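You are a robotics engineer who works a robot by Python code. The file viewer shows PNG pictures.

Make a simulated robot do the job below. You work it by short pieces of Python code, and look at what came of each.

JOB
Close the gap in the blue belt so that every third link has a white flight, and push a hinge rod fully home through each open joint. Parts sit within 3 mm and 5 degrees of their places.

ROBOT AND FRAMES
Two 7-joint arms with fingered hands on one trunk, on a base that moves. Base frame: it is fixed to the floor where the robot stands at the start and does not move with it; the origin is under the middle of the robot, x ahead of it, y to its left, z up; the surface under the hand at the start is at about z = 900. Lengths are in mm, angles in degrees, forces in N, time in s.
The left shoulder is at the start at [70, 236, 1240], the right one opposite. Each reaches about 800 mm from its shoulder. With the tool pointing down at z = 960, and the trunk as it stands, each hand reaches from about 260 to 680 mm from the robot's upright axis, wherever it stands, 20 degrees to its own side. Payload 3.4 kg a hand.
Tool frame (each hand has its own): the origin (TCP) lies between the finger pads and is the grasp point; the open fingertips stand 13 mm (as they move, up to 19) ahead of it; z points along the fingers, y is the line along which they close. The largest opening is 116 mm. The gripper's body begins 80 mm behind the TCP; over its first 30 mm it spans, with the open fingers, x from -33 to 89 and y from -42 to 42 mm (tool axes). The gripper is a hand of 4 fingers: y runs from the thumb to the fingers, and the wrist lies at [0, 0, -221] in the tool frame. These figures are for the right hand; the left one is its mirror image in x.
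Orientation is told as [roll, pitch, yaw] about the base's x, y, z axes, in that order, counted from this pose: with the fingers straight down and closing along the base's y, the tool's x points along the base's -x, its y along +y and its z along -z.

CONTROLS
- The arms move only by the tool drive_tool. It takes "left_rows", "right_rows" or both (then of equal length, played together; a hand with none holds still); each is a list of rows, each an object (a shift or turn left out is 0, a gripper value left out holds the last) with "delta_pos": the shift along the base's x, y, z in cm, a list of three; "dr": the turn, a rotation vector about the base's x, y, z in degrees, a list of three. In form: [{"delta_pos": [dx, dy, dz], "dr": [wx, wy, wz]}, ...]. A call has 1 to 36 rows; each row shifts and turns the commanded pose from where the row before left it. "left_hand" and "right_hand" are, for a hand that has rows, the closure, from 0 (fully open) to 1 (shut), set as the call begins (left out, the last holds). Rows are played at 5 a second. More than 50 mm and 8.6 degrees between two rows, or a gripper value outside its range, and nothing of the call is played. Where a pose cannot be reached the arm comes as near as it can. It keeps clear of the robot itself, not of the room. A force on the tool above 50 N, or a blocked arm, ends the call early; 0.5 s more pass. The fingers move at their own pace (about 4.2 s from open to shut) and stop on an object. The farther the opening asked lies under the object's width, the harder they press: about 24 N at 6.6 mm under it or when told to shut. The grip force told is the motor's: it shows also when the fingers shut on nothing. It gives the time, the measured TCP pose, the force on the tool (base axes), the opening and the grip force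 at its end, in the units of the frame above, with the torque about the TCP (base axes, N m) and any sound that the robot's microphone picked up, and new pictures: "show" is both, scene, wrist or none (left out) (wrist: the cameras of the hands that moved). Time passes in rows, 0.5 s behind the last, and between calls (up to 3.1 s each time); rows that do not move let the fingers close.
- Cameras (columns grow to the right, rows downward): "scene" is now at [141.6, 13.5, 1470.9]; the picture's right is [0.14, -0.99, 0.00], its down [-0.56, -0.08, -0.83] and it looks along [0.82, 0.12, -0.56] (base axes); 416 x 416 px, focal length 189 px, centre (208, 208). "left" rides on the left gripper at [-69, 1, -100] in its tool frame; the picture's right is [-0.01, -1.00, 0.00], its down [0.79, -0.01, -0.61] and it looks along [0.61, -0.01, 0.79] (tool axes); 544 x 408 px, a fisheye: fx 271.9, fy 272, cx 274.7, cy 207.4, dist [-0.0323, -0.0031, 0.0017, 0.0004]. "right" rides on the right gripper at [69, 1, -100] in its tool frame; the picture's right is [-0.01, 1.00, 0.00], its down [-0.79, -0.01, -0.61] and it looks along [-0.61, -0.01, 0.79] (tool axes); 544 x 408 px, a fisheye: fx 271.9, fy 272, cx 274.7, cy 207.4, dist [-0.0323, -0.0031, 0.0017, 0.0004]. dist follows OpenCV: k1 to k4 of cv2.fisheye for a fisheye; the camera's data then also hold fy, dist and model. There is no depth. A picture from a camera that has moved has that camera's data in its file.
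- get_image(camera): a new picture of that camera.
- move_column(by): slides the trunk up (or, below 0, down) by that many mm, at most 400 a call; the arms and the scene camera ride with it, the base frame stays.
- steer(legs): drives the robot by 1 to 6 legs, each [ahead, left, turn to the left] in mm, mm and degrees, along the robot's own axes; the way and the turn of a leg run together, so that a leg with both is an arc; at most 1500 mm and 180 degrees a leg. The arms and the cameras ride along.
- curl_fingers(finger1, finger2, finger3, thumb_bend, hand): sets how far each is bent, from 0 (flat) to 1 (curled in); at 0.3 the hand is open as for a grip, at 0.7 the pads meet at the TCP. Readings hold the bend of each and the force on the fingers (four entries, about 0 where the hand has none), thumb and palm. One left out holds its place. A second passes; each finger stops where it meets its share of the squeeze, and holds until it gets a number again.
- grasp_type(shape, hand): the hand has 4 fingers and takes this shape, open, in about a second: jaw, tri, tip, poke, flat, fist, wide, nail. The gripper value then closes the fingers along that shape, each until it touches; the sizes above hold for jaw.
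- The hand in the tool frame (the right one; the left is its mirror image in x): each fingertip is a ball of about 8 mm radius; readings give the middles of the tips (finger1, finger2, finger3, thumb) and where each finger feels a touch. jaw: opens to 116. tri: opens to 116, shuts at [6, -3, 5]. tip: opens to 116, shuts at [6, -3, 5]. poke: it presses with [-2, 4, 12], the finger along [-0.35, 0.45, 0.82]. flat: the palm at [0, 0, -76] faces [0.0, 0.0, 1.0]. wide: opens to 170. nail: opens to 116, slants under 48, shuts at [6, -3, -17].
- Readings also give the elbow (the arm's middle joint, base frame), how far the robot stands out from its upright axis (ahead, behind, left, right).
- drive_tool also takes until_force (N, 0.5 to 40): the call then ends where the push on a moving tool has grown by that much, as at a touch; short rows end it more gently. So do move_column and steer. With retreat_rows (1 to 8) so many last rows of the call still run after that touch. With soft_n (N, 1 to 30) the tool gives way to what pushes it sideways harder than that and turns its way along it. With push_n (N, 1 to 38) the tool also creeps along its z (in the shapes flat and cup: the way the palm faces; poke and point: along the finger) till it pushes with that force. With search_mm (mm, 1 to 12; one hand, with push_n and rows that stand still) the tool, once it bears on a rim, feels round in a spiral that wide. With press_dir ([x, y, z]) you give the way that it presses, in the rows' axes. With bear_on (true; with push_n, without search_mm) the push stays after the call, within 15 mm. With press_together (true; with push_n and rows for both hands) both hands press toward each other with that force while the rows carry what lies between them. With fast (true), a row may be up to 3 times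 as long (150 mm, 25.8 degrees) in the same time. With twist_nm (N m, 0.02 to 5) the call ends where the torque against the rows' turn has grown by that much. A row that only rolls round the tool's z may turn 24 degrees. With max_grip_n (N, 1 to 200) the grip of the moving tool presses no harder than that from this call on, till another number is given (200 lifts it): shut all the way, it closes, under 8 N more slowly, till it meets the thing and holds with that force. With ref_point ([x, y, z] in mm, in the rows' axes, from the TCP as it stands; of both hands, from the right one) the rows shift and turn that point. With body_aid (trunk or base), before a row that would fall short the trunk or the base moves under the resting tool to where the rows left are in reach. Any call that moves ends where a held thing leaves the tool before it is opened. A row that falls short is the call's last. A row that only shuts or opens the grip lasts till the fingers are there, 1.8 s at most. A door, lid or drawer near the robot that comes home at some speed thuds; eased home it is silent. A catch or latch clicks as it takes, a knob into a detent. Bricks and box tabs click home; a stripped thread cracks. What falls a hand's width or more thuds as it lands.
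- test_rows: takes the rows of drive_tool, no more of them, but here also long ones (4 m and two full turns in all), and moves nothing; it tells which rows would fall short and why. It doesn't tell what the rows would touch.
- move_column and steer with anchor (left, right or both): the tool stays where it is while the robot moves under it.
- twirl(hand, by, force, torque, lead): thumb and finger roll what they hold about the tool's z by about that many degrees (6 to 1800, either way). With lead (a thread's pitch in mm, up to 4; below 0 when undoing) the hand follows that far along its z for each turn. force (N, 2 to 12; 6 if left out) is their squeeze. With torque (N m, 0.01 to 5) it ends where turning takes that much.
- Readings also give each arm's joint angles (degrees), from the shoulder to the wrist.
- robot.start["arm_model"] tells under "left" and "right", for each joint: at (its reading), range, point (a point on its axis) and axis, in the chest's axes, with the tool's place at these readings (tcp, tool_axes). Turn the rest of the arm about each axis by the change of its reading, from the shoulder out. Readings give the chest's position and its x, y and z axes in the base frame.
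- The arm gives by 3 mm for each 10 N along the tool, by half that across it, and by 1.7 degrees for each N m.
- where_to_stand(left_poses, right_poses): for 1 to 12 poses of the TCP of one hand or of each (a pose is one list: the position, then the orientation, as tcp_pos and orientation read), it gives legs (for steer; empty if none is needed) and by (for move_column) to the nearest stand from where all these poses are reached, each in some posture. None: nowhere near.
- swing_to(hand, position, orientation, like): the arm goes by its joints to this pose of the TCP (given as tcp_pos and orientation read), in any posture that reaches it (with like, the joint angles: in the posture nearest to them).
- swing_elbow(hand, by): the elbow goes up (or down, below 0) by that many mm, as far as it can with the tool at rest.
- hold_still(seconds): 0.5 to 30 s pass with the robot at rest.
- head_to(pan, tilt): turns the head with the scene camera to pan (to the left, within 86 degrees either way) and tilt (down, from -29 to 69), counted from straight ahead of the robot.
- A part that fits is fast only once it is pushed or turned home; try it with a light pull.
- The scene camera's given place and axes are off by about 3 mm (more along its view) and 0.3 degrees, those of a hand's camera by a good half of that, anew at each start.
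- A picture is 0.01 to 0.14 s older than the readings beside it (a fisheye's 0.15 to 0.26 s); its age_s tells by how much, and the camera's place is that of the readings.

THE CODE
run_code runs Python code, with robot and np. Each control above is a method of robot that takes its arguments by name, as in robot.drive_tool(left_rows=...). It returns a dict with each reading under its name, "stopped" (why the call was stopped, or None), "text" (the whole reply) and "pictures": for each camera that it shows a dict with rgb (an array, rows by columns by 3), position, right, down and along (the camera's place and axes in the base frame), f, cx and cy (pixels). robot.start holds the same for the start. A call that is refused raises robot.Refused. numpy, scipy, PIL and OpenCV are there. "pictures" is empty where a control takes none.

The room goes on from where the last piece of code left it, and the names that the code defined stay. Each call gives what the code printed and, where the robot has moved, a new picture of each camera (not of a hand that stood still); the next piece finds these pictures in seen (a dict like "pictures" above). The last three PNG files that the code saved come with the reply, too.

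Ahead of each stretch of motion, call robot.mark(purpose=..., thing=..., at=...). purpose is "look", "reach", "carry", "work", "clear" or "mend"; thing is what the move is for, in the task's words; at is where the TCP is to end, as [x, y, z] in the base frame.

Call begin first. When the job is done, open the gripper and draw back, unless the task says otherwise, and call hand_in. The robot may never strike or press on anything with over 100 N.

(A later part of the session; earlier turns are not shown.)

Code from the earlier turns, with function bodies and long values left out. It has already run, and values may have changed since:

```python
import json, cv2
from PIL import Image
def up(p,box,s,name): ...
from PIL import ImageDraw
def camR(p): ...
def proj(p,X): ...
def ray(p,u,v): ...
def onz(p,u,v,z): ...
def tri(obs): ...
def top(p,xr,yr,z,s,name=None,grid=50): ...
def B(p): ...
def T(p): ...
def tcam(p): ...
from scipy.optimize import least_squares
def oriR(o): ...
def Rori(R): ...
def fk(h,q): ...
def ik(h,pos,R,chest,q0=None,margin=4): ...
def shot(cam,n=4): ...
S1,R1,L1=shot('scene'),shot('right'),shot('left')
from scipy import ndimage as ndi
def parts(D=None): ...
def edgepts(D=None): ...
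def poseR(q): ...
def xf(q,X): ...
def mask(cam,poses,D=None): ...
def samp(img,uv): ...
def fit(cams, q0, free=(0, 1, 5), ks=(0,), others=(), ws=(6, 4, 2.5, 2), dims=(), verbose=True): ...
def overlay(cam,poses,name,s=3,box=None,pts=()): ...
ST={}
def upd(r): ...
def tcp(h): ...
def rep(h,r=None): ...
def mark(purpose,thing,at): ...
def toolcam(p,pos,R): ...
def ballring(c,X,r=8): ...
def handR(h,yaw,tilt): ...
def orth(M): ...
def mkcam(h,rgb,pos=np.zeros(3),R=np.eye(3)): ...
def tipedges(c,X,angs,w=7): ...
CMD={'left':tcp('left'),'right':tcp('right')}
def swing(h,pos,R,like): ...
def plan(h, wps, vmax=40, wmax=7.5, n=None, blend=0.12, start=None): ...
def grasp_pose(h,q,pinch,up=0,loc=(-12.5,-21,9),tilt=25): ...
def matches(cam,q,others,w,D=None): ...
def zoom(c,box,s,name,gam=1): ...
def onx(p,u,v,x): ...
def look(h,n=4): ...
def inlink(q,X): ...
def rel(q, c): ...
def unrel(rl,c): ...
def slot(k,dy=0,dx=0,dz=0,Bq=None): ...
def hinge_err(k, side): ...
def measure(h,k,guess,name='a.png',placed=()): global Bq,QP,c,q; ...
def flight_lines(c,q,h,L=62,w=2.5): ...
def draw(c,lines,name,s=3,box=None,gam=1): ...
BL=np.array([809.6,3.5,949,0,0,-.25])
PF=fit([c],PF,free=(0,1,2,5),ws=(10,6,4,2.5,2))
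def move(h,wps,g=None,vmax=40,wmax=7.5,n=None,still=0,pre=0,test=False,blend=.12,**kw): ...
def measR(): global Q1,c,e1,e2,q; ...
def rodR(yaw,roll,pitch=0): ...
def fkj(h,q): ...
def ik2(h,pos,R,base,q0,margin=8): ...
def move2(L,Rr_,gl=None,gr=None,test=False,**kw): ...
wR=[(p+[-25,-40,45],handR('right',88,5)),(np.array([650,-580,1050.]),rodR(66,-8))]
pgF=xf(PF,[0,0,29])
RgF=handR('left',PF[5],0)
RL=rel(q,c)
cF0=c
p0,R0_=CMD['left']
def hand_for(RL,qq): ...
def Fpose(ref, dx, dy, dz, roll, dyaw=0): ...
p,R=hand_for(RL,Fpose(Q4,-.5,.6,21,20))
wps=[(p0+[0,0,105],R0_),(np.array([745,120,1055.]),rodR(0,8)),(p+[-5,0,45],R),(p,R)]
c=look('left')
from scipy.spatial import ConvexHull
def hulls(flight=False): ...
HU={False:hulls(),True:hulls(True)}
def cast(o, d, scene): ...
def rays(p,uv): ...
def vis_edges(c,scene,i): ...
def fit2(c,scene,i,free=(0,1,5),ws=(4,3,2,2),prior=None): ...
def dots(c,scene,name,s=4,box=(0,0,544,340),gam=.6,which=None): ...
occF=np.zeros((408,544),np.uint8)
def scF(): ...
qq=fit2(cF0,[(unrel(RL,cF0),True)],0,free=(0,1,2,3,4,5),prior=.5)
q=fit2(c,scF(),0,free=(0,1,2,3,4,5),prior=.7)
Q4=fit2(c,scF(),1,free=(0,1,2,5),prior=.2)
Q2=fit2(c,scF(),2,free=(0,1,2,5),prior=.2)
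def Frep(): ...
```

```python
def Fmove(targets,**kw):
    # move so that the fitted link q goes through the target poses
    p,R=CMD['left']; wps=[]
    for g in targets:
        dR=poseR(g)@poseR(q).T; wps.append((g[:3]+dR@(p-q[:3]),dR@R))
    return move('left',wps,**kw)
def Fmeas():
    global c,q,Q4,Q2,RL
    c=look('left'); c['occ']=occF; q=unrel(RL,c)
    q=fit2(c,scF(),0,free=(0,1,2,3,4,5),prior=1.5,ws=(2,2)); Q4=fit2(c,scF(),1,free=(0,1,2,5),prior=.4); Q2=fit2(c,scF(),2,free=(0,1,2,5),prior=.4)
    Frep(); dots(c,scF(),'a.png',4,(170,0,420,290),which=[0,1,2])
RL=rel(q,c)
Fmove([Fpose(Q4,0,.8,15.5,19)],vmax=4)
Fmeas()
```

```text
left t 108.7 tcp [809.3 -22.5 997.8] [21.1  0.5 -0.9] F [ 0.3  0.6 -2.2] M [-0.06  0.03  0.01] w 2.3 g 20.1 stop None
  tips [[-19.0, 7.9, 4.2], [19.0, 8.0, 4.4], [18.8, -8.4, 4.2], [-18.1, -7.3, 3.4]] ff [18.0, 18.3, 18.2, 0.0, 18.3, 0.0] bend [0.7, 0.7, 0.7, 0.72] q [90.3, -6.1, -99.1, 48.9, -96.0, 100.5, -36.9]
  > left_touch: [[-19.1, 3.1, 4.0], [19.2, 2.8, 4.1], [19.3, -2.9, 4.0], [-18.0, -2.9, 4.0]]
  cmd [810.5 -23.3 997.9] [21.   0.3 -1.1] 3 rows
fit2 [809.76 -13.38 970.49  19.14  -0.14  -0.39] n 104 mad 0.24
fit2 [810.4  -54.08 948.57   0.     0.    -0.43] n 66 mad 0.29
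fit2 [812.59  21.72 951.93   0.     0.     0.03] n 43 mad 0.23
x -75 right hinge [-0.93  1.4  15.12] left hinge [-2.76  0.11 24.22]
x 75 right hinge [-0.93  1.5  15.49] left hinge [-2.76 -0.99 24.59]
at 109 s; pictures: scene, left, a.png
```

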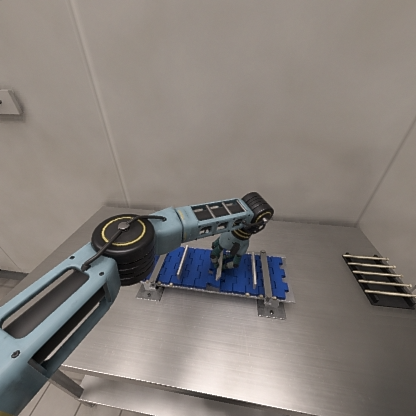

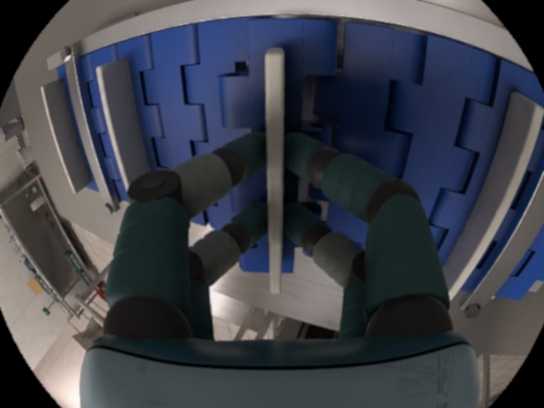

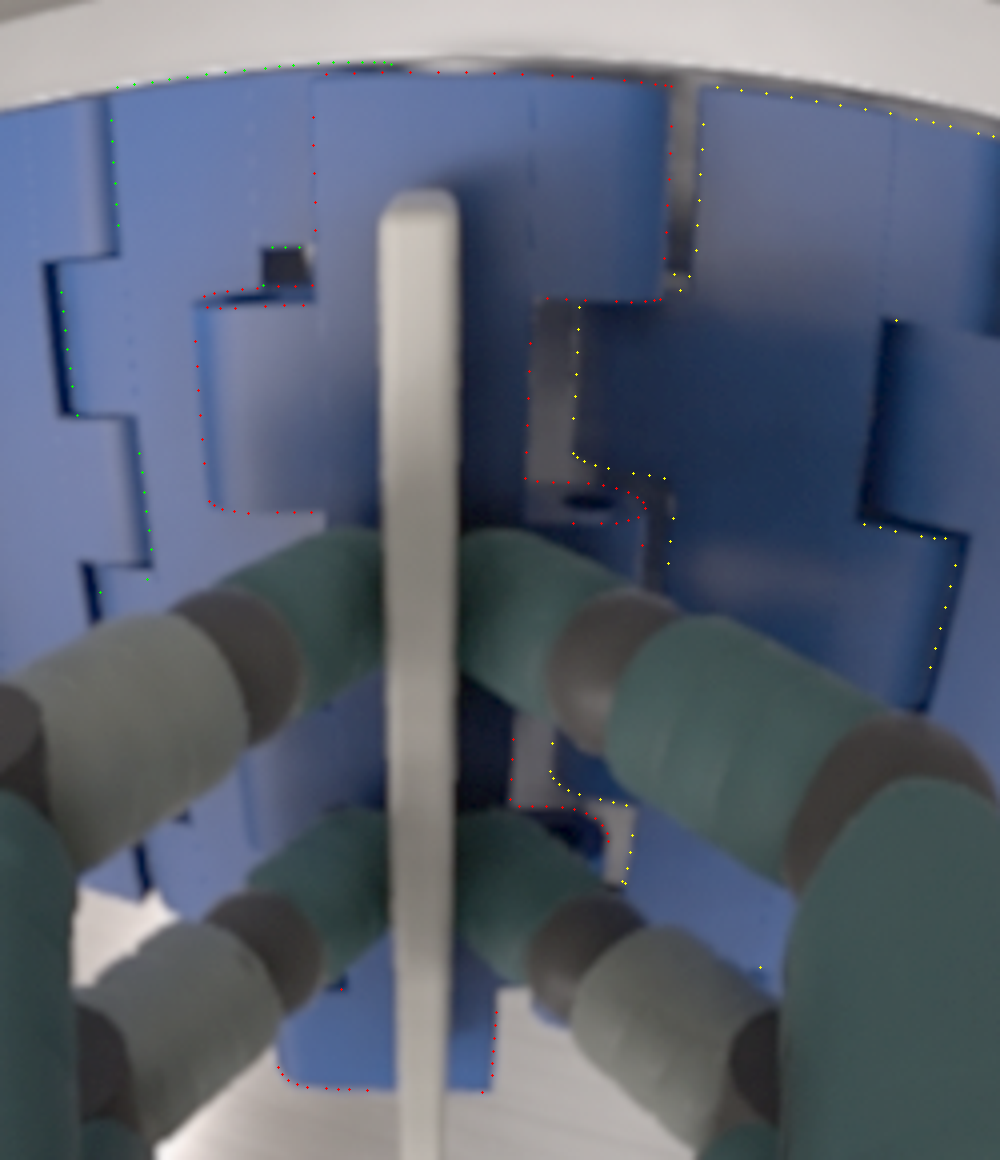

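```python
Fmove([Fpose(Q4,0.05,.9,14.5,19),Fpose(Q4,0.05,.9,6.5,19)],vmax=2,until_force=4,blend=.02)
Fmeas()
```

```text
left t 110.4 tcp [811.7 -22.3 989.1] [21.1  0.6 -0.9] F [ 0.1  0.1 -1.5] M [0.04 0.   0.  ] w 2.3 g 20.1 stop None
  tips [[-19.0, 7.9, 4.2], [19.0, 8.0, 4.4], [18.8, -8.4, 4.2], [-18.1, -7.3, 3.4]] ff [18.0, 18.6, 18.4, 0.0, 18.2, 0.0] bend [0.7, 0.7, 0.7, 0.72] q [89.3, -7.2, -99.7, 46.7, -96.4, 99.6, -37.8]
  > left_touch: [[-19.2, 2.7, 3.7], [18.4, 2.7, 3.9], [19.3, -3.0, 3.0], [-18.2, -3.1, 4.4]]
  cmd [811.6 -23.8 989. ] [20.9  0.5 -1.1] 6 rows
fit2 [811.04 -13.99 961.92  19.49  -0.2   -0.32] n 92 mad 0.24
fit2 [811.6  -55.25 949.7    0.     0.    -0.15] n 53 mad 0.24
fit2 [811.67  21.11 950.88   0.     0.    -0.1 ] n 36 mad 0.13
x -75 right hinge [-0.73  2.24  5.23] left hinge [-0.55 -0.24 16.72]
x 75 right hinge [-0.74  1.79  5.75] left hinge [-0.56 -0.81 17.24]
at 110 s; pictures: scene, left, a.png
```

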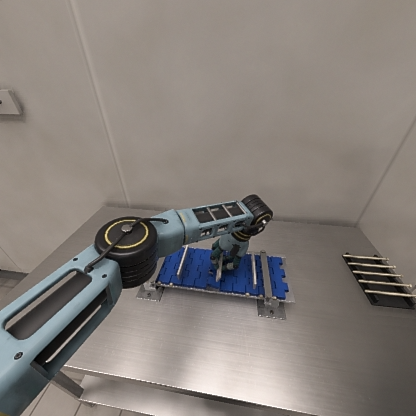

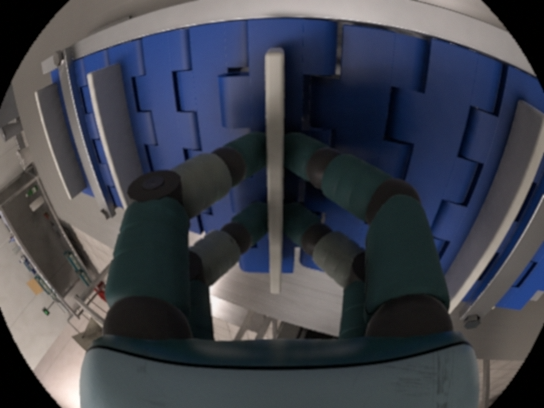

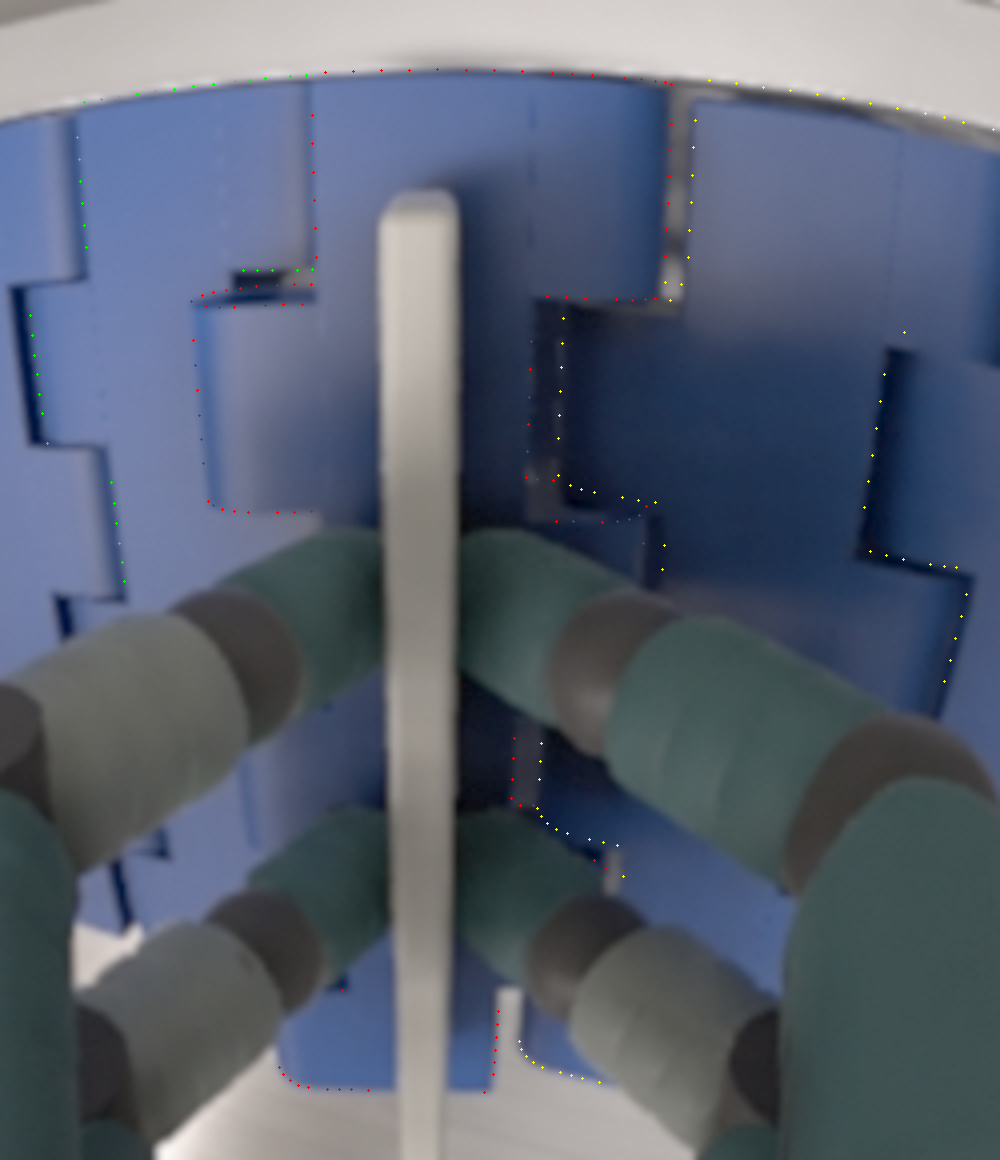

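```python
ref=np.array([811.3,-55.25,949.7,0,0,-.25])
Fmove([Fpose(ref,0,1.3,4,15),Fpose(ref,0,.9,2.5,7),Fpose(ref,0,.8,1.5,0)],vmax=2,wmax=2.2,until_force=4,blend=.02)
Q4=ref-[1,0,0,0,0,0]; Fmeas()
```

```text
left t 113.0 tcp [810.1 -16.3 980.2] [ 1.4  0.5 -1. ] F [ 0.6 -0.1 -0.2] M [ 0.   -0.04 -0.01] w 2.3 g 19.8 stop None
  tips [[-19.0, 7.9, 4.2], [19.0, 8.0, 4.4], [18.8, -8.4, 4.2], [-18.1, -7.3, 3.4]] ff [18.0, 18.4, 18.3, 0.0, 18.2, 0.0] bend [0.7, 0.7, 0.7, 0.72] q [86.6, 11.3, -92.0, 66.2, -92.4, 87.4, -36.0]
  > left_touch: [[-19.3, 3.2, 4.2], [18.4, 2.7, 3.9], [19.0, -4.4, 4.5], [-18.2, -2.9, 4.2]]
  cmd [812.2 -16.7 980. ] [ 1.4  0.4 -1.2] 10 rows
fit2 [812.44 -16.59 953.21  -0.62  -1.22  -0.39] n 52 mad 0.13
fit2 [812.28 -54.38 948.8    0.     0.    -0.34] n 47 mad 0.08
fit2 [812.52  23.31 948.78   0.     0.    -0.1 ] n 33 mad 0.01
x -75 right hinge [-0.22 -0.07  3.02] left hinge [-0.05 -1.45  2.64]
x 75 right hinge [-0.25 -0.2   6.2 ] left hinge [-0.08 -2.2   5.82]
at 113 s; pictures: scene, left, a.png
```

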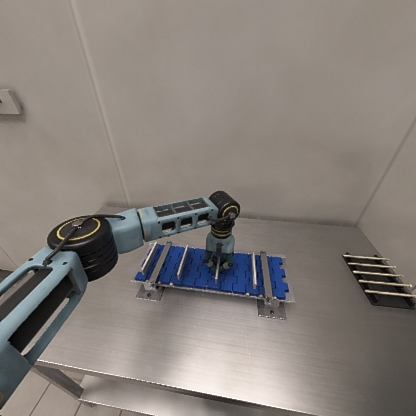

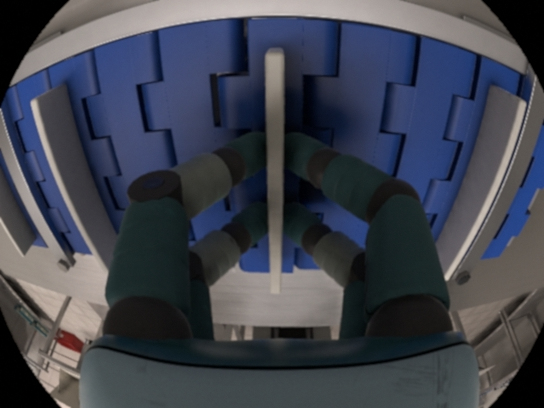

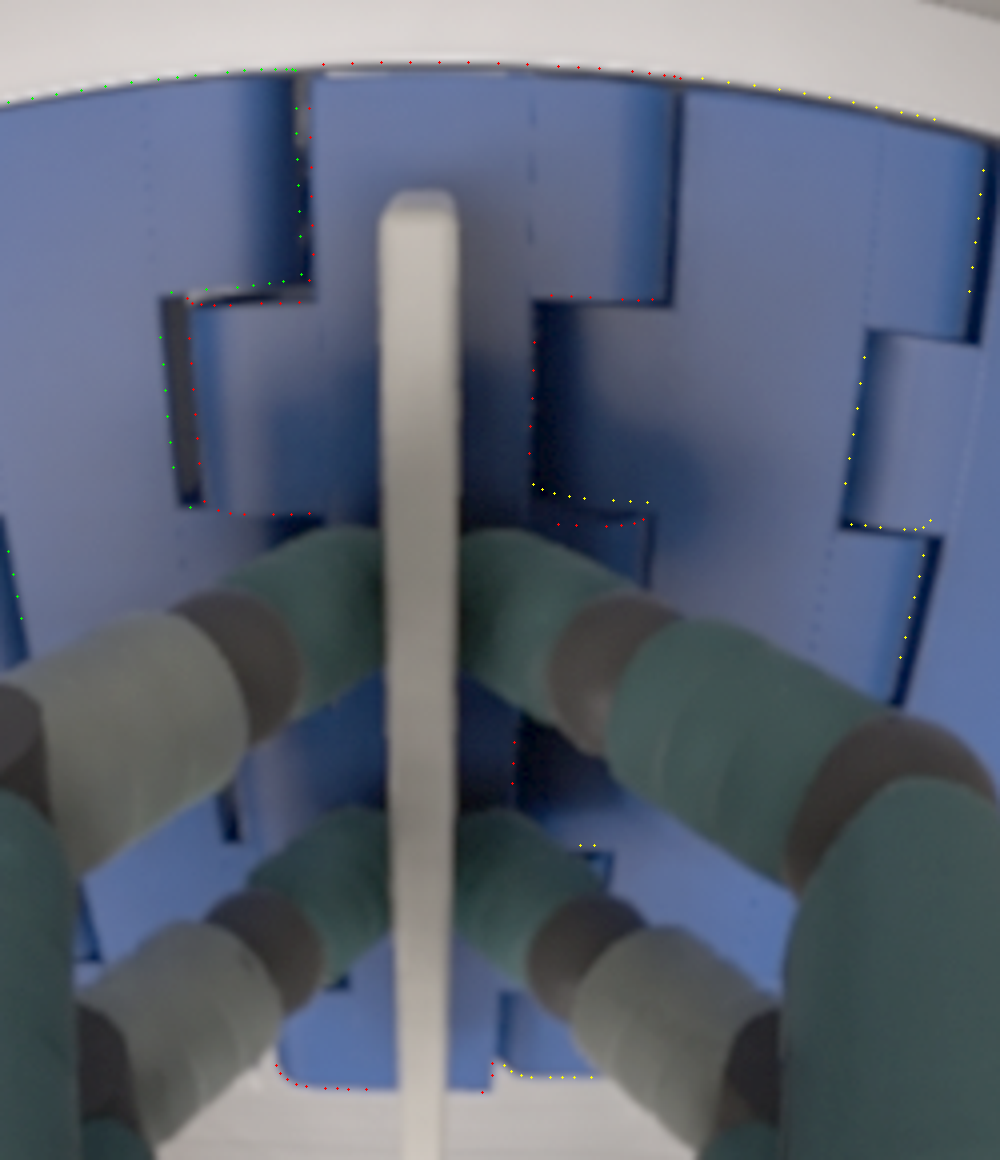

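```python
p,R=CMD['left']
move('left',[(p+[0,.9,-1,],R),(p+[0,.9,-5],R)],vmax=1,until_force=3,blend=.02)
Fmeas()
```

```text
left t 114.9 tcp [810.5 -15.4 977.9] [ 1.3  0.4 -1. ] F [ 0.1  0.5 -0.3] M [-0.05 -0.01 -0.02] w 2.3 g 20.7 stop stopped in row 7 (left hand): the force on the tool changed by as much as was asked; the commanded pose now lies on the row's line, as far along as the tool got
  tips [[-19.0, 7.9, 4.2], [19.0, 8.0, 4.4], [18.8, -8.4, 4.2], [-18.1, -7.3, 3.4]] ff [18.4, 18.9, 18.5, 0.0, 18.4, 0.0] bend [0.7, 0.7, 0.7, 0.72] q [86.4, 11.5, -92.1, 66.3, -92.6, 87.1, -36.0]
  > left_touch: [[-18.4, 3.0, 4.3], [18.9, 3.0, 3.6], [18.8, -3.3, 3.4], [-18.0, -3.7, 4.3]]
  cmd [812.2 -15.8 977.9] [ 1.4  0.4 -1.2] 7 rows
fit2 [811.42 -15.76 948.71  -0.69  -0.12  -0.39] n 26 mad 0.21
fit2 [812.1  -54.63 949.65   0.     0.    -0.17] n 66 mad 0.21
fit2 [812.39  22.86 949.87   0.     0.    -0.26] n 54 mad 0.13
x -75 right hinge [-0.88  1.25 -0.87] left hinge [-0.76 -0.37 -1.55]
x 75 right hinge [-0.88  0.66 -0.55] left hinge [-0.76 -0.71 -1.23]
at 115 s; pictures: scene, a.png
```

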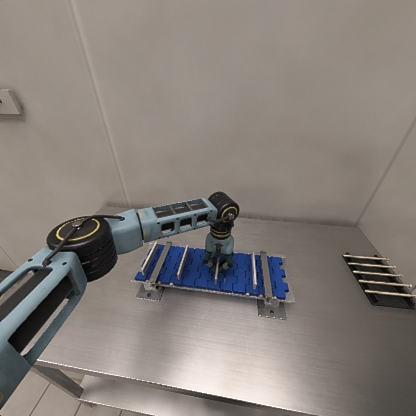

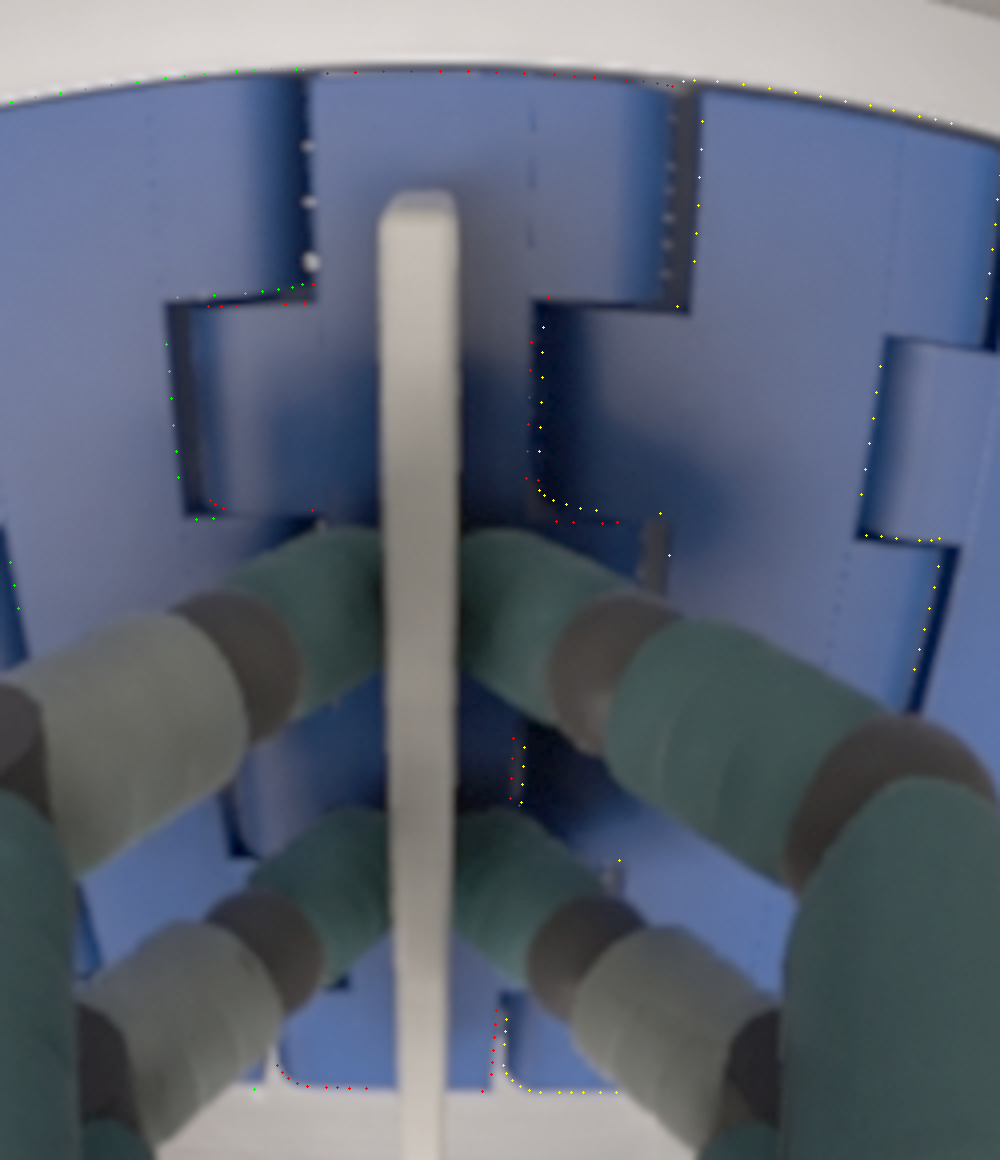

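```python
p,R=CMD['left']; mark('clear','link with the white flight',[600,330,1080])
move('left',[],g=.72,still=1,max_grip_n=200)
```

```text
left t 116.1 tcp [810.3 -15.5 978.2] [ 1.3  0.5 -1. ] F [0.2 0.3 0.4] M [-0.01 -0.03  0.  ] w 33.0 g 0.0 stop None
  tips [[-18.5, 23.8, 5.0], [19.2, 23.8, 4.5], [18.1, -24.0, 3.4], [-19.2, -24.3, 4.7]] ff [0.1, 0.0, 0.0, 0.0, 0.0, 0.1] bend [0.59, 0.59, 0.59, 0.58] q [86.4, 11.5, -92.1, 66.3, -92.6, 87.2, -36.1]
  cmd [812.2 -15.8 977.9] [ 1.4  0.4 -1.2] 1 rows
at 116 s; pictures: scene, left
```

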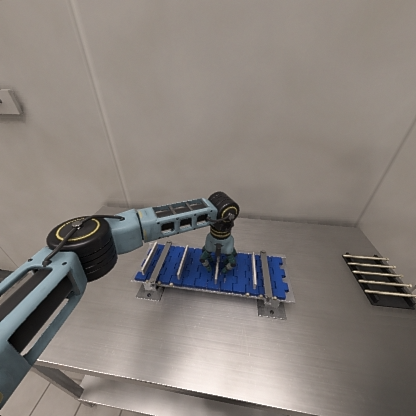

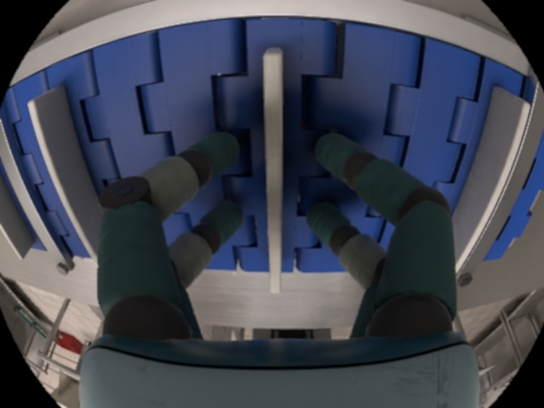

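```python
p,R=CMD['left']; pk=np.array([785,255,1045.])
mark('clear','link with the white flight',pk)
move('left',[(p+[0,0,55],R),(p+[-10,60,80],handR('left',18,0)),(pk,handR('left',85,10))],g=0,vmax=35,blend=.06)
c=look('left'); S3=shot('scene')
mark('reach','hinge rod',[818,-560,935])
upd(robot.steer(legs=[[-53,-164,25]])); rep('left'); rep('right'); print(ST['robot x, y, heading'],T(ST['chest position']))
CMD={'left':tcp('left'),'right':tcp('right')}
zoom(c,(100,20,444,280),4,'a.png',.7)
```

```text
left t 120.4 tcp [ 782.9  254.8 1044.6] [ 0.1 10.3 85.3] F [ 0.1  0.4 -0.2] M [-0.02  0.   -0.04] w 114.9 g 0.0 stop None
  tips [[-19.1, 67.0, 4.7], [18.4, 67.4, 5.9], [18.7, -66.4, 4.0], [-18.7, -66.5, 3.3]] ff [0.0, 0.0, 0.1, 0.1, 0.0, 0.0] bend [0.29, 0.29, 0.3, 0.31] q [87.9, 59.4, -83.3, 86.7, -81.8, 90.8, 22.7]
  cmd [ 785.  255. 1045.] [ 0. 10. 85.] 15 rows
left t 122.8 tcp [ 590.2  276.3 1045.4] [  0.2  10.3 110.5] F [ 0.1 -0.5 -0.2] M [0.   0.01 0.02] w 114.9 g 0.1 stop None
  tips [[-19.1, 67.0, 4.7], [18.4, 67.4, 5.9], [18.7, -66.4, 4.0], [-18.7, -66.5, 3.3]] ff [0.0, 0.0, 0.0, 0.1, 0.0, 0.0] bend [0.29, 0.29, 0.3, 0.31] q [87.9, 59.3, -83.4, 86.7, -82.0, 90.8, 22.9]
right t 122.8 tcp [ 826.2 -532.4 1048.1] [-8.2 -0.1 91.4] F [0.  0.2 0. ] M [-0.01  0.02  0.03] w 24.2 g 0.2 stop None
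  tips [[19.4, 19.7, 4.8], [-18.4, 19.7, 5.1], [-18.6, -20.0, 3.4], [19.2, -20.1, 3.5]] ff [0.0, 0.0, 0.0, 0.1, 0.0, 0.0] bend [0.62, 0.62, 0.62, 0.62] q [92.1, 100.5, -87.1, 104.6, 87.1, -87.5, -152.0]
[295.1, -160.9, 37.4] [ 255.78 -217.43 1242.5 ]
at 123 s; pictures: scene, right, left, a.png
```

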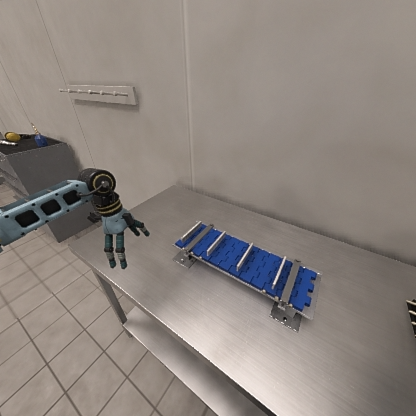

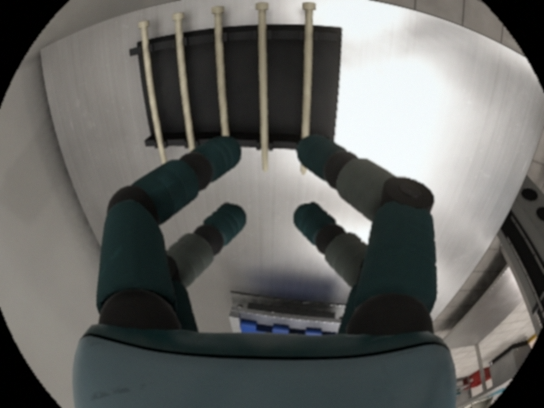

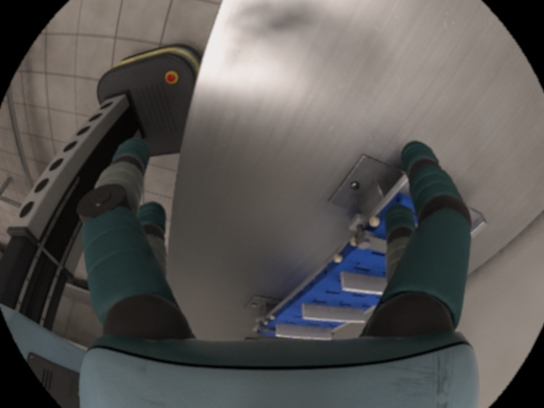

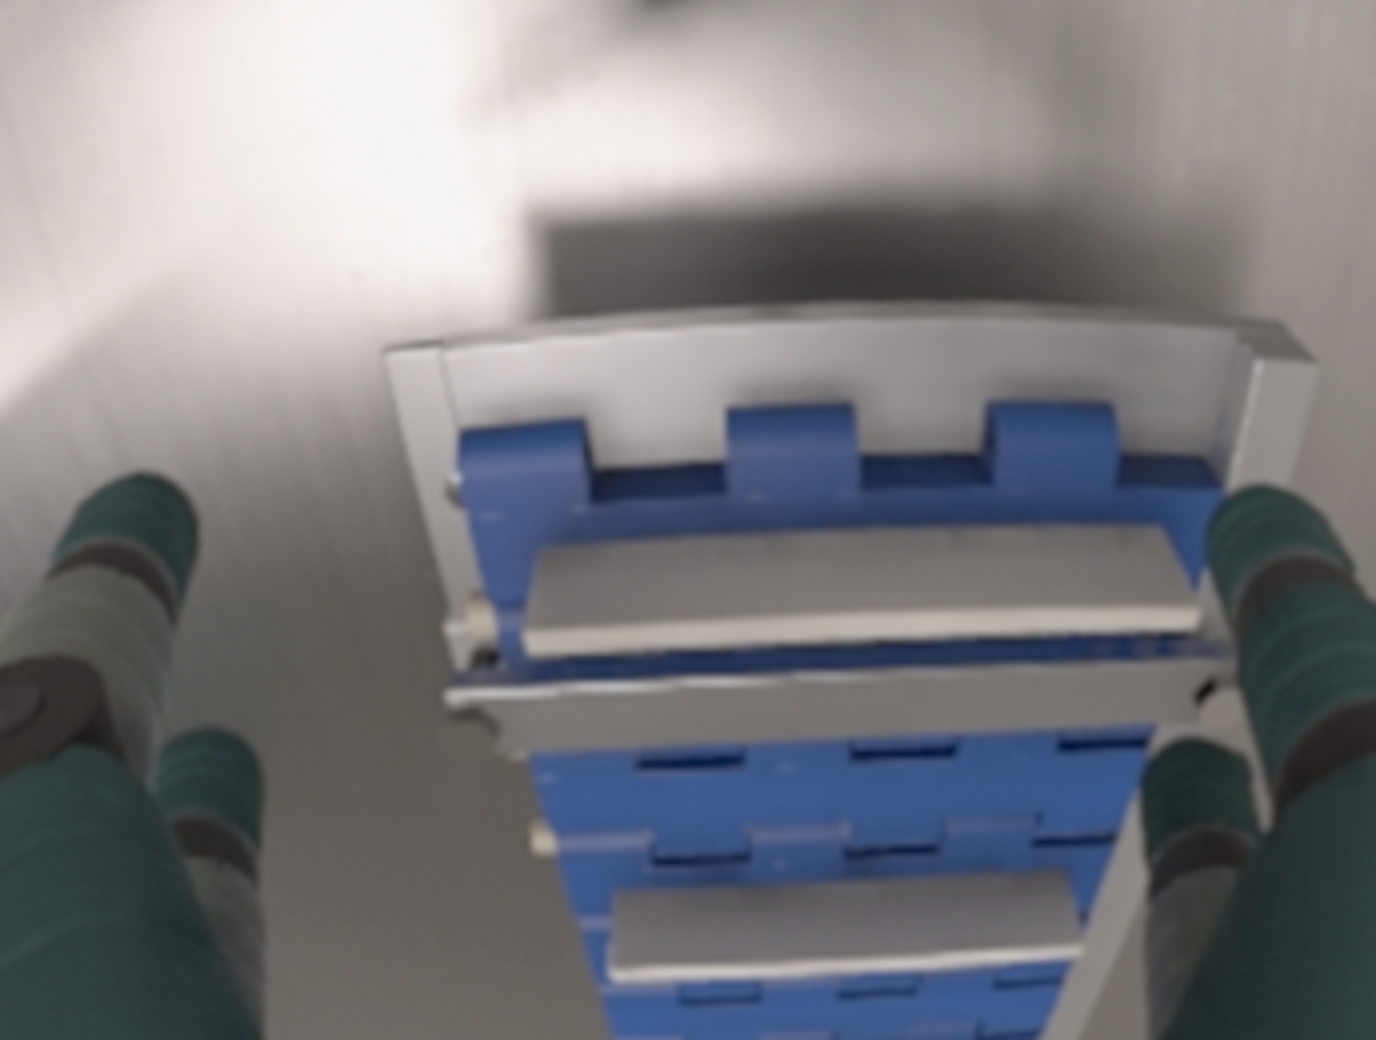

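```python
BASE=np.array([255.5,-218,1242,25.4])
c=look('right'); cRack=c
zoom(c,(230,0,350,185),6,'a.png',.6); top(c,(780,1000),(-640,-450),932,4,'b.png',20)
for nm,px,X in[('r1 head',(309.5,3.5),(818,-628,935)),('r2 head',(262.5,3),(853,-627,935)),('r2 tip',(265.7,170),(849,-469,935)),('r5 head',(143,20.5),(959,-626,935))]:
    print(nm,tri([(c,*px),(R1,*proj(R1,np.array(X,float)))]))
```

```text
r1 head (array([ 816.62, -627.22,  935.79]), [array([-1.6,  0.1]), array([-0.2, -0.6])])
r2 head (array([ 851.64, -626.99,  934.9 ]), [array([-1.7,  0.1]), array([-0.2, -0.7])])
r2 tip (array([ 849.74, -474.3 ,  927.89]), [array([-1.4,  0.1]), array([-0.2, -0.8])])
r5 head (array([ 958.01, -626.01,  934.32]), [array([-1.3,  0.2]), array([-0. , -0.6])])
at 123 s; pictures: a.png, b.png
```

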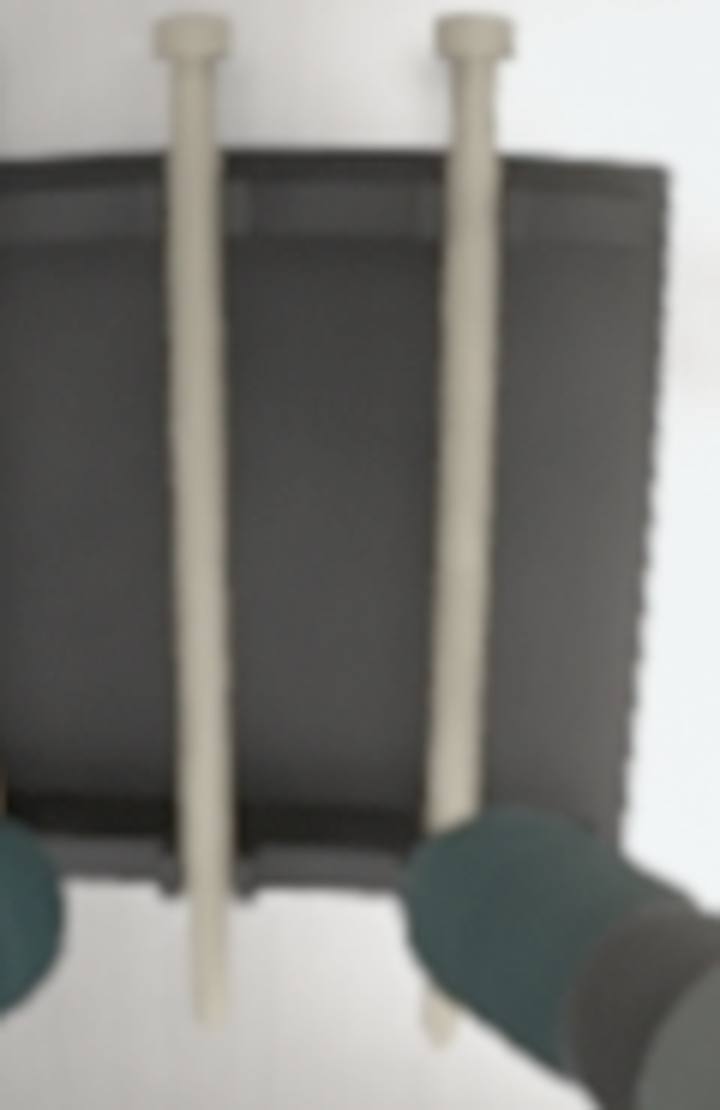

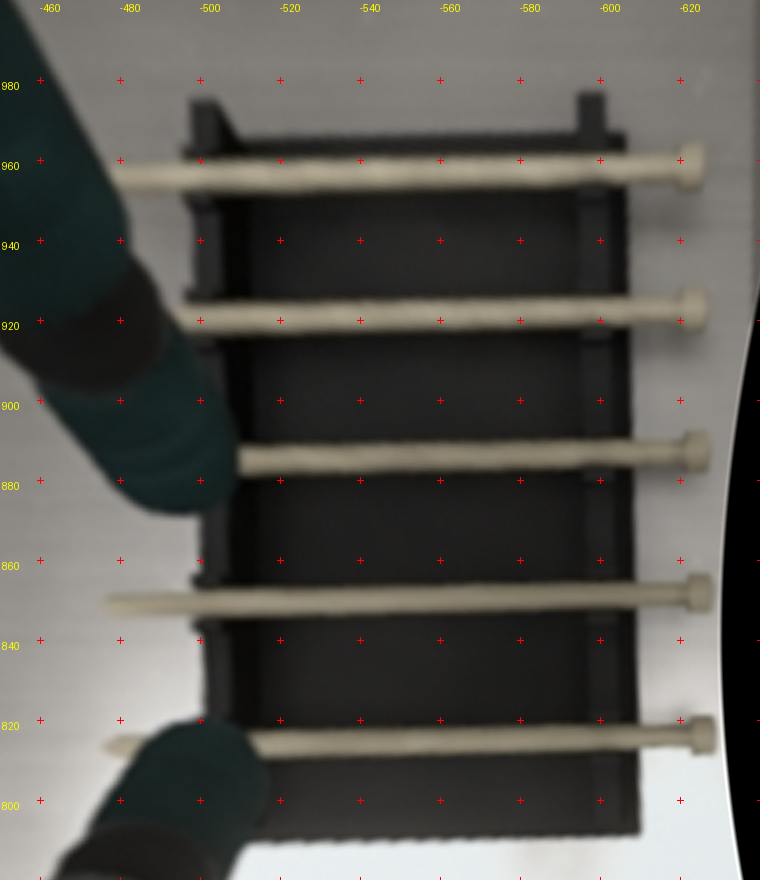

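```python
ROD=dict(L=154.,r=3.,hr=5.,hl=5.)
def rdir(x): 
    y,p=np.radians(x[3:5]); return np.array([np.cos(y)*np.cos(p),np.sin(y)*np.cos(p),np.sin(p)])
def rodpts(c,x,D=None,smax=1e9):
    D=D or ROD; a=rdir(x); o=np.asarray(x[:3]); Pp=[];Nn=[];Sx=[]
    for s in [1.5,2.5,3.5]+list(np.arange(11,144,2.)):
        X=o+a*s; v=X-c['position']; n=np.cross(a,v); n/=np.linalg.norm(n); r=D['hr'] if s<5 else D['r']
        for sg in(1,-1): Pp.append(X+sg*n*r); Nn.append(sg*n); Sx.append(s)
    v=c['position']-o; up=v-a*(v@a); up/=np.linalg.norm(up); n=np.cross(a,up)
    for w in(-.5,-.25,0,.25,.5):
        sg=1 if v@a>0 else -1
        Pp.append(o+D['hr']*(sg*up*np.cos(w)+n*np.sin(w))); Nn.append(-a); Sx.append(0)
    for w in(-.3,0,.3): Pp.append(o+a*D['L']+up*.8+n*w); Nn.append(a); Sx.append(D['L'])
    Pp=np.array(Pp);uv=proj(c,Pp); n=proj(c,Pp+np.array(Nn)*.3)-uv; n/=np.linalg.norm(n,axis=1)[:,None]
    return uv,n,np.array(Sx)
def rodfit(c,x0,free=(0,1,2,3),ws=(5,3,2),skip=(),prior=None,dims=(),verbose=True):
    x=np.array(x0,float); x00=x.copy(); free=list(free); img=c['rgb'].astype(float); D=dict(ROD)
    for w in ws:
        uv,n,Sx=rodpts(c,x,D); d=np.c_[-n[:,1],n[:,0]]; ts=np.arange(-w,w+.01,.25); I=[];Tg=[]
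        for j in range(len(uv)):
            if not(3<uv[j,0]<540 and 2<uv[j,1]<331) or any(a<=Sx[j]<=b for a,b in skip): continue
            pts=uv[j]+ts[:,None]*n[j]
            G=[sum(samp(img[...,k],pts+n[j]+d[j]*s)-samp(img[...,k],pts-n[j]+d[j]*s) for s in(-.7,0,.7))/3 for k in range(3)]
            g=np.sqrt(sum(a*a for a in G))*((G[0]-G[2])<0)+2*(G[2]-G[0])
            g=ndi.gaussian_filter1d(g,1.5); k=g.argmax()
            if k in(0,len(ts)-1) or g[k]<8: continue
            I.append(j);Tg.append(pts[k])
        I=np.array(I);Tg=np.array(Tg); pr=np.zeros(5) if prior is None else np.array(prior)
        def un(z):
            xx=x.copy();xx[free]=z[:len(free)]; DD=dict(D); DD.update(zip(dims,z[len(free):])); return xx,DD
        def f(z):
            xx,DD=un(z); return np.r_[((rodpts(c,xx,DD)[0][I]-Tg)*n[I]).sum(1)+z[-1],z[-1]*2,(xx-x00)*pr]
        s=least_squares(f,np.r_[x[free],[D[k] for k in dims],0],loss='soft_l1',f_scale=.4); x,D=un(s.x)
    if verbose: print('rod',x.round(2),{k:round(D[k],2) for k in dims},'tip',(x[:3]+rdir(x)*D['L']).round(2),'n',len(I),'ends',(Sx[I]==0).sum(),(Sx[I]>150).sum(),'bias %.2f mad %.2f'%(s.x[-1],np.median(abs(s.fun))))
    return x
def roddots(c,xs,name,s=4,box=(170,0,380,340),gam=.6,pts=()):
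    im=Image.fromarray((255*(c['rgb']/255.)**gam).astype(np.uint8)).crop(box); im=im.resize((im.width*s,im.height*s),Image.BICUBIC); dr=ImageDraw.Draw(im)
    for x in xs:
        for u,v in (rodpts(c,x)[0]+.5-box[:2])*s-.5: dr.ellipse([u-1,v-1,u+1,v+1],fill=(255,0,0))
    if len(pts):
        for u,v in (proj(c,np.array(pts,float))+.5-box[:2])*s-.5: dr.ellipse([u-1,v-1,u+1,v+1],fill=(0,255,0))
    im.save(name)
RODS=[rodfit(c,[816.3+35.7*i,-628.7+.5*i,930,91.2,0],free=(0,1,3),skip=[(110,160)]) for i in range(5)]
rodfit(c,RODS[1],skip=[(125,135)])
def rodgrasp(x,roll,up=0,s=64):
    R=rodR(x[3],roll); return x[:3]+rdir(x)*s-R@np.array([0,0,4.+up]),R
p,R=rodgrasp(RODS[0],-8,22)
move('right',[(p,R)],test=True)
move('right',[(p,R)],g=.85,vmax=22)
c=look('right'); x=rodfit(c,RODS[0],ws=(8,5,3,2)); roddots(c,[x],'a.png')
```

```text
rod [ 816.26 -628.72  930.     91.22    0.  ] {} tip [ 812.99 -474.75  930.  ] n 107 ends 1 0 bias 0.09 mad 0.15
rod [ 852.9  -647.14  930.     91.4     0.  ] {} tip [ 849.15 -493.19  930.  ] n 100 ends 0 0 bias 0.14 mad 0.09
rod [ 887.95 -627.49  930.     91.17    0.  ] {} tip [ 884.8  -473.52  930.  ] n 111 ends 5 0 bias 0.05 mad 0.06
rod [ 923.76 -626.17  930.     91.2     0.  ] {} tip [ 920.53 -472.2   930.  ] n 111 ends 5 0 bias -0.01 mad 0.01
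rod [ 959.64 -625.39  930.     91.2     0.  ] {} tip [ 956.43 -471.43  930.  ] n 109 ends 5 0 bias -0.05 mad 0.07
rod [ 849.84 -636.64  942.8    91.2     0.  ] {} tip [ 846.61 -482.68  942.8 ] n 121 ends 0 3 bias -0.08 mad 0.09
4 ['every row is in reach']
right t 124.5 tcp [ 812.1 -566.1  956.9] [-8.2 -0.1 91.4] F [-0.7 -0.1  0.3] M [ 0.02 -0.01  0.01] w 18.8 g 0.1 stop None
  tips [[19.0, 16.8, 4.1], [-18.5, 15.9, 4.4], [-18.2, -15.8, 4.2], [19.1, -16.9, 5.1]] ff [0.0, 0.1, 0.0, 0.0, 0.0, 0.1] bend [0.64, 0.64, 0.64, 0.63] q [83.8, 104.4, -96.4, 103.5, 85.3, -69.9, -155.8]
  cmd [ 811.3 -564.8  955.7] [-8.   0.  91.2] 6 rows
rod [ 815.18 -630.1   927.66   91.21    0.  ] {} tip [ 811.94 -476.13  927.66] n 148 ends 5 3 bias 0.20 mad 0.06
at 125 s; pictures: scene, right, a.png
```

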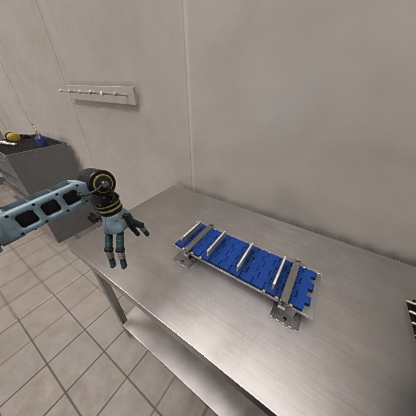

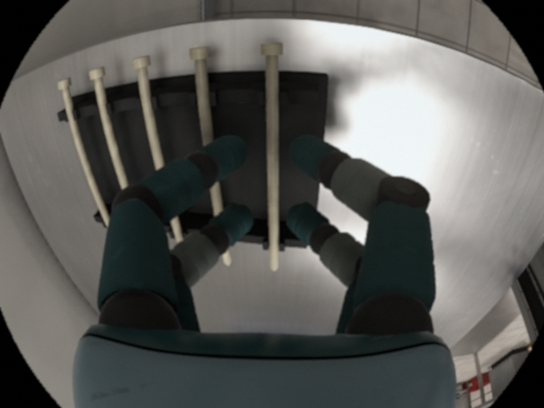

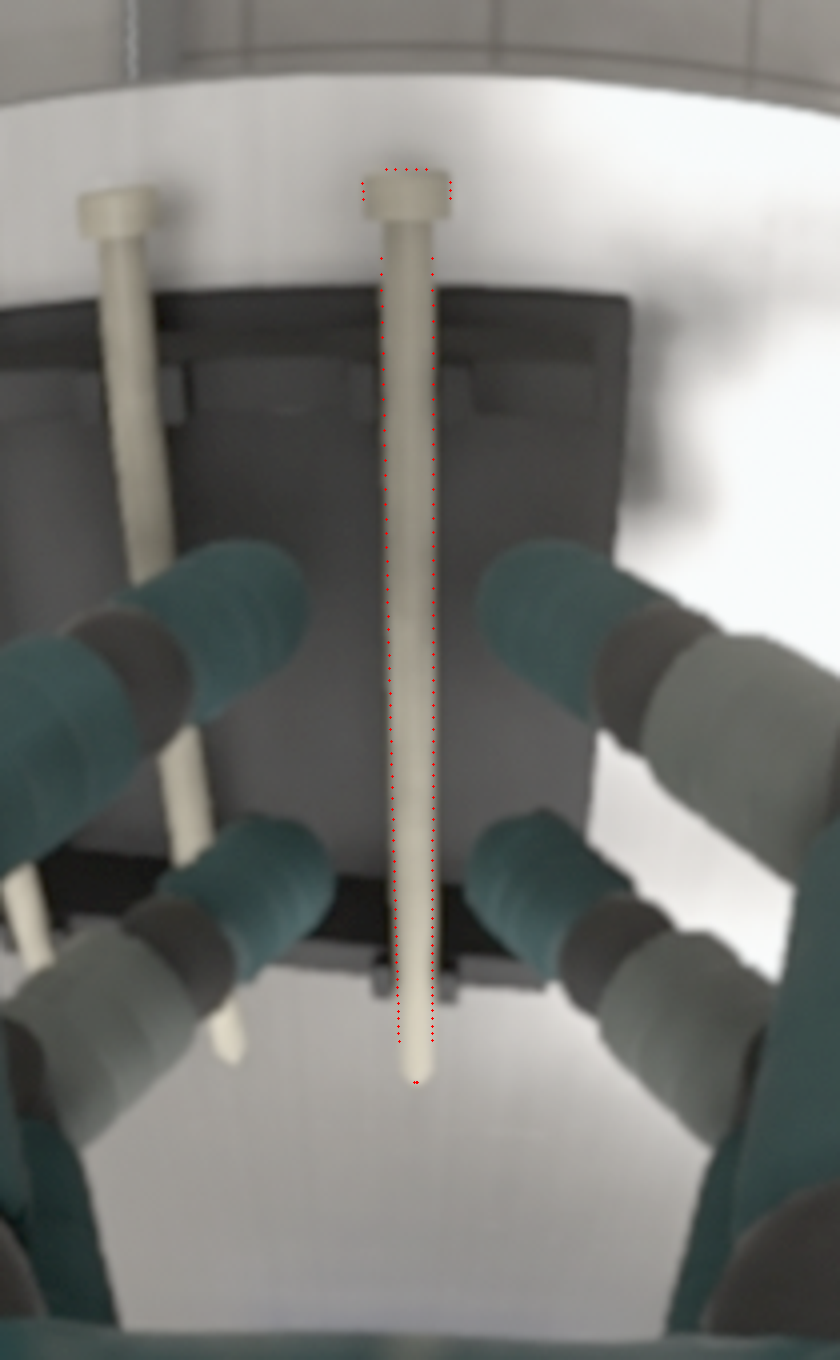

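```python
xs=[rodfit(c,[815.2+35.9*i,-630+.8*i,928,91.2,0],free=(0,1,3),skip=[(45,160)] if i else [(150,160)]) for i in range(5)]
print(np.diff([a[:3]+rdir(a)*25 for a in xs],axis=0),c['position'],cRack['position'])
zoom(c,(215,235,295,280),12,'a.png',1)
```

```text
rod [ 815.14 -630.12  928.     91.22    0.  ] {} tip [ 811.87 -476.15  928.  ] n 145 ends 5 0 bias 0.17 mad 0.09
rod [ 850.91 -629.31  928.     90.97    0.  ] {} tip [ 848.29 -475.33  928.  ] n 42 ends 5 0 bias 0.14 mad 0.09
rod [ 886.49 -627.91  928.     90.24    0.  ] {} tip [ 885.85 -473.92  928.  ] n 43 ends 5 0 bias -0.17 mad 0.29
rod [ 922.71 -627.12  928.     90.62    0.  ] {} tip [ 921.04 -473.13  928.  ] n 42 ends 5 0 bias -0.23 mad 0.17
rod [ 959.32 -626.88  928.     91.41    0.  ] {} tip [ 955.54 -472.93  928.  ] n 40 ends 5 0 bias -0.67 mad 0.13
[[35.87  0.81  0.  ]
 [35.9   1.4   0.  ]
 [36.05  0.79  0.  ]
 [36.27  0.24  0.  ]] [ 795.1 -635.8 1056.8] [ 809.98 -603.4  1149.16]
at 125 s; pictures: a.png
```

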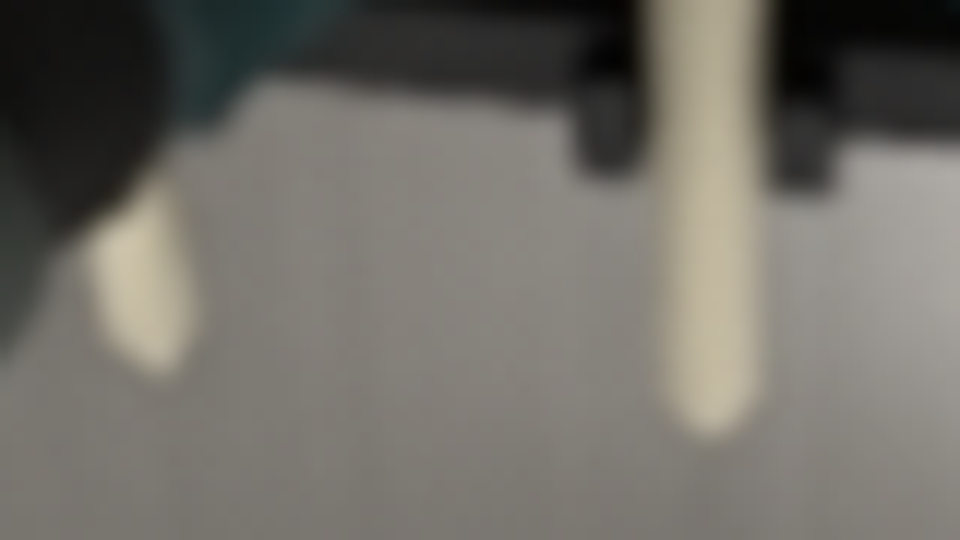

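```python
ROD['L']=153.6
RODS=[np.array([815.15+36*i,-630.1+.75*i,928,91.2,0]) for i in range(5)]
p,R=rodgrasp(RODS[0],-8,0)
move('right',[(p,R)],vmax=12)
move('right',[],g=1,still=1,max_grip_n=15)
c=look('right'); x=rodfit(c,RODS[0],free=(0,1,2,3)); roddots(c,[x],'a.png')
def rod_in_tool(c,x): return c['tR'].T@(x[:3]-c['tp']), c['tR'].T@rdir(x)
print(rod_in_tool(c,x))
```

```text
right t 125.5 tcp [ 813.3 -568.4  933.3] [-8.1 -0.1 91.4] F [0.3 0.5 0.4] M [ 0.03  0.03 -0.06] w 18.8 g 0.1 stop None
  tips [[19.0, 16.8, 4.1], [-18.5, 15.9, 4.4], [-18.2, -15.8, 4.2], [19.1, -16.9, 5.1]] ff [0.0, 0.1, 0.0, 0.0, 0.0, 0.1] bend [0.64, 0.64, 0.64, 0.63] q [81.8, 103.0, -98.8, 102.0, 84.9, -65.5, -155.7]
  cmd [ 813.3 -566.1  932. ] [-8.   0.  91.2] 3 rows
right t 126.9 tcp [ 814.  -566.5  932.9] [-8.2 -0.1 91.4] F [ 0.9 -0.5  0.3] M [-0.03 -0.01  0.08] w 3.4 g 14.9 stop None
  tips [[18.7, 7.4, 3.4], [-18.9, 8.4, 4.2], [-18.5, -7.6, 3.4], [19.0, -8.0, 4.4]] ff [12.2, 12.4, 11.7, 0.0, 14.0, 0.0] bend [0.7, 0.7, 0.7, 0.69] q [81.8, 102.8, -98.9, 101.9, 84.8, -65.4, -155.7]
  > right_touch: [[18.7, 2.9, 3.4], [-19.0, 3.3, 3.8], [-18.9, -3.6, 4.1], [19.4, -2.7, 4.3]]
  cmd [ 813.3 -566.1  932. ] [-8.   0.  91.2] 1 rows
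rod [ 815.6  -629.74  929.17   91.15    0.  ] {} tip [ 812.52 -476.17  929.17] n 134 ends 3 3 bias 0.12 mad 0.37
(array([63.66, -0.4 ,  2.76]), array([-1., -0.,  0.]))
at 127 s; pictures: scene, right, a.png
```

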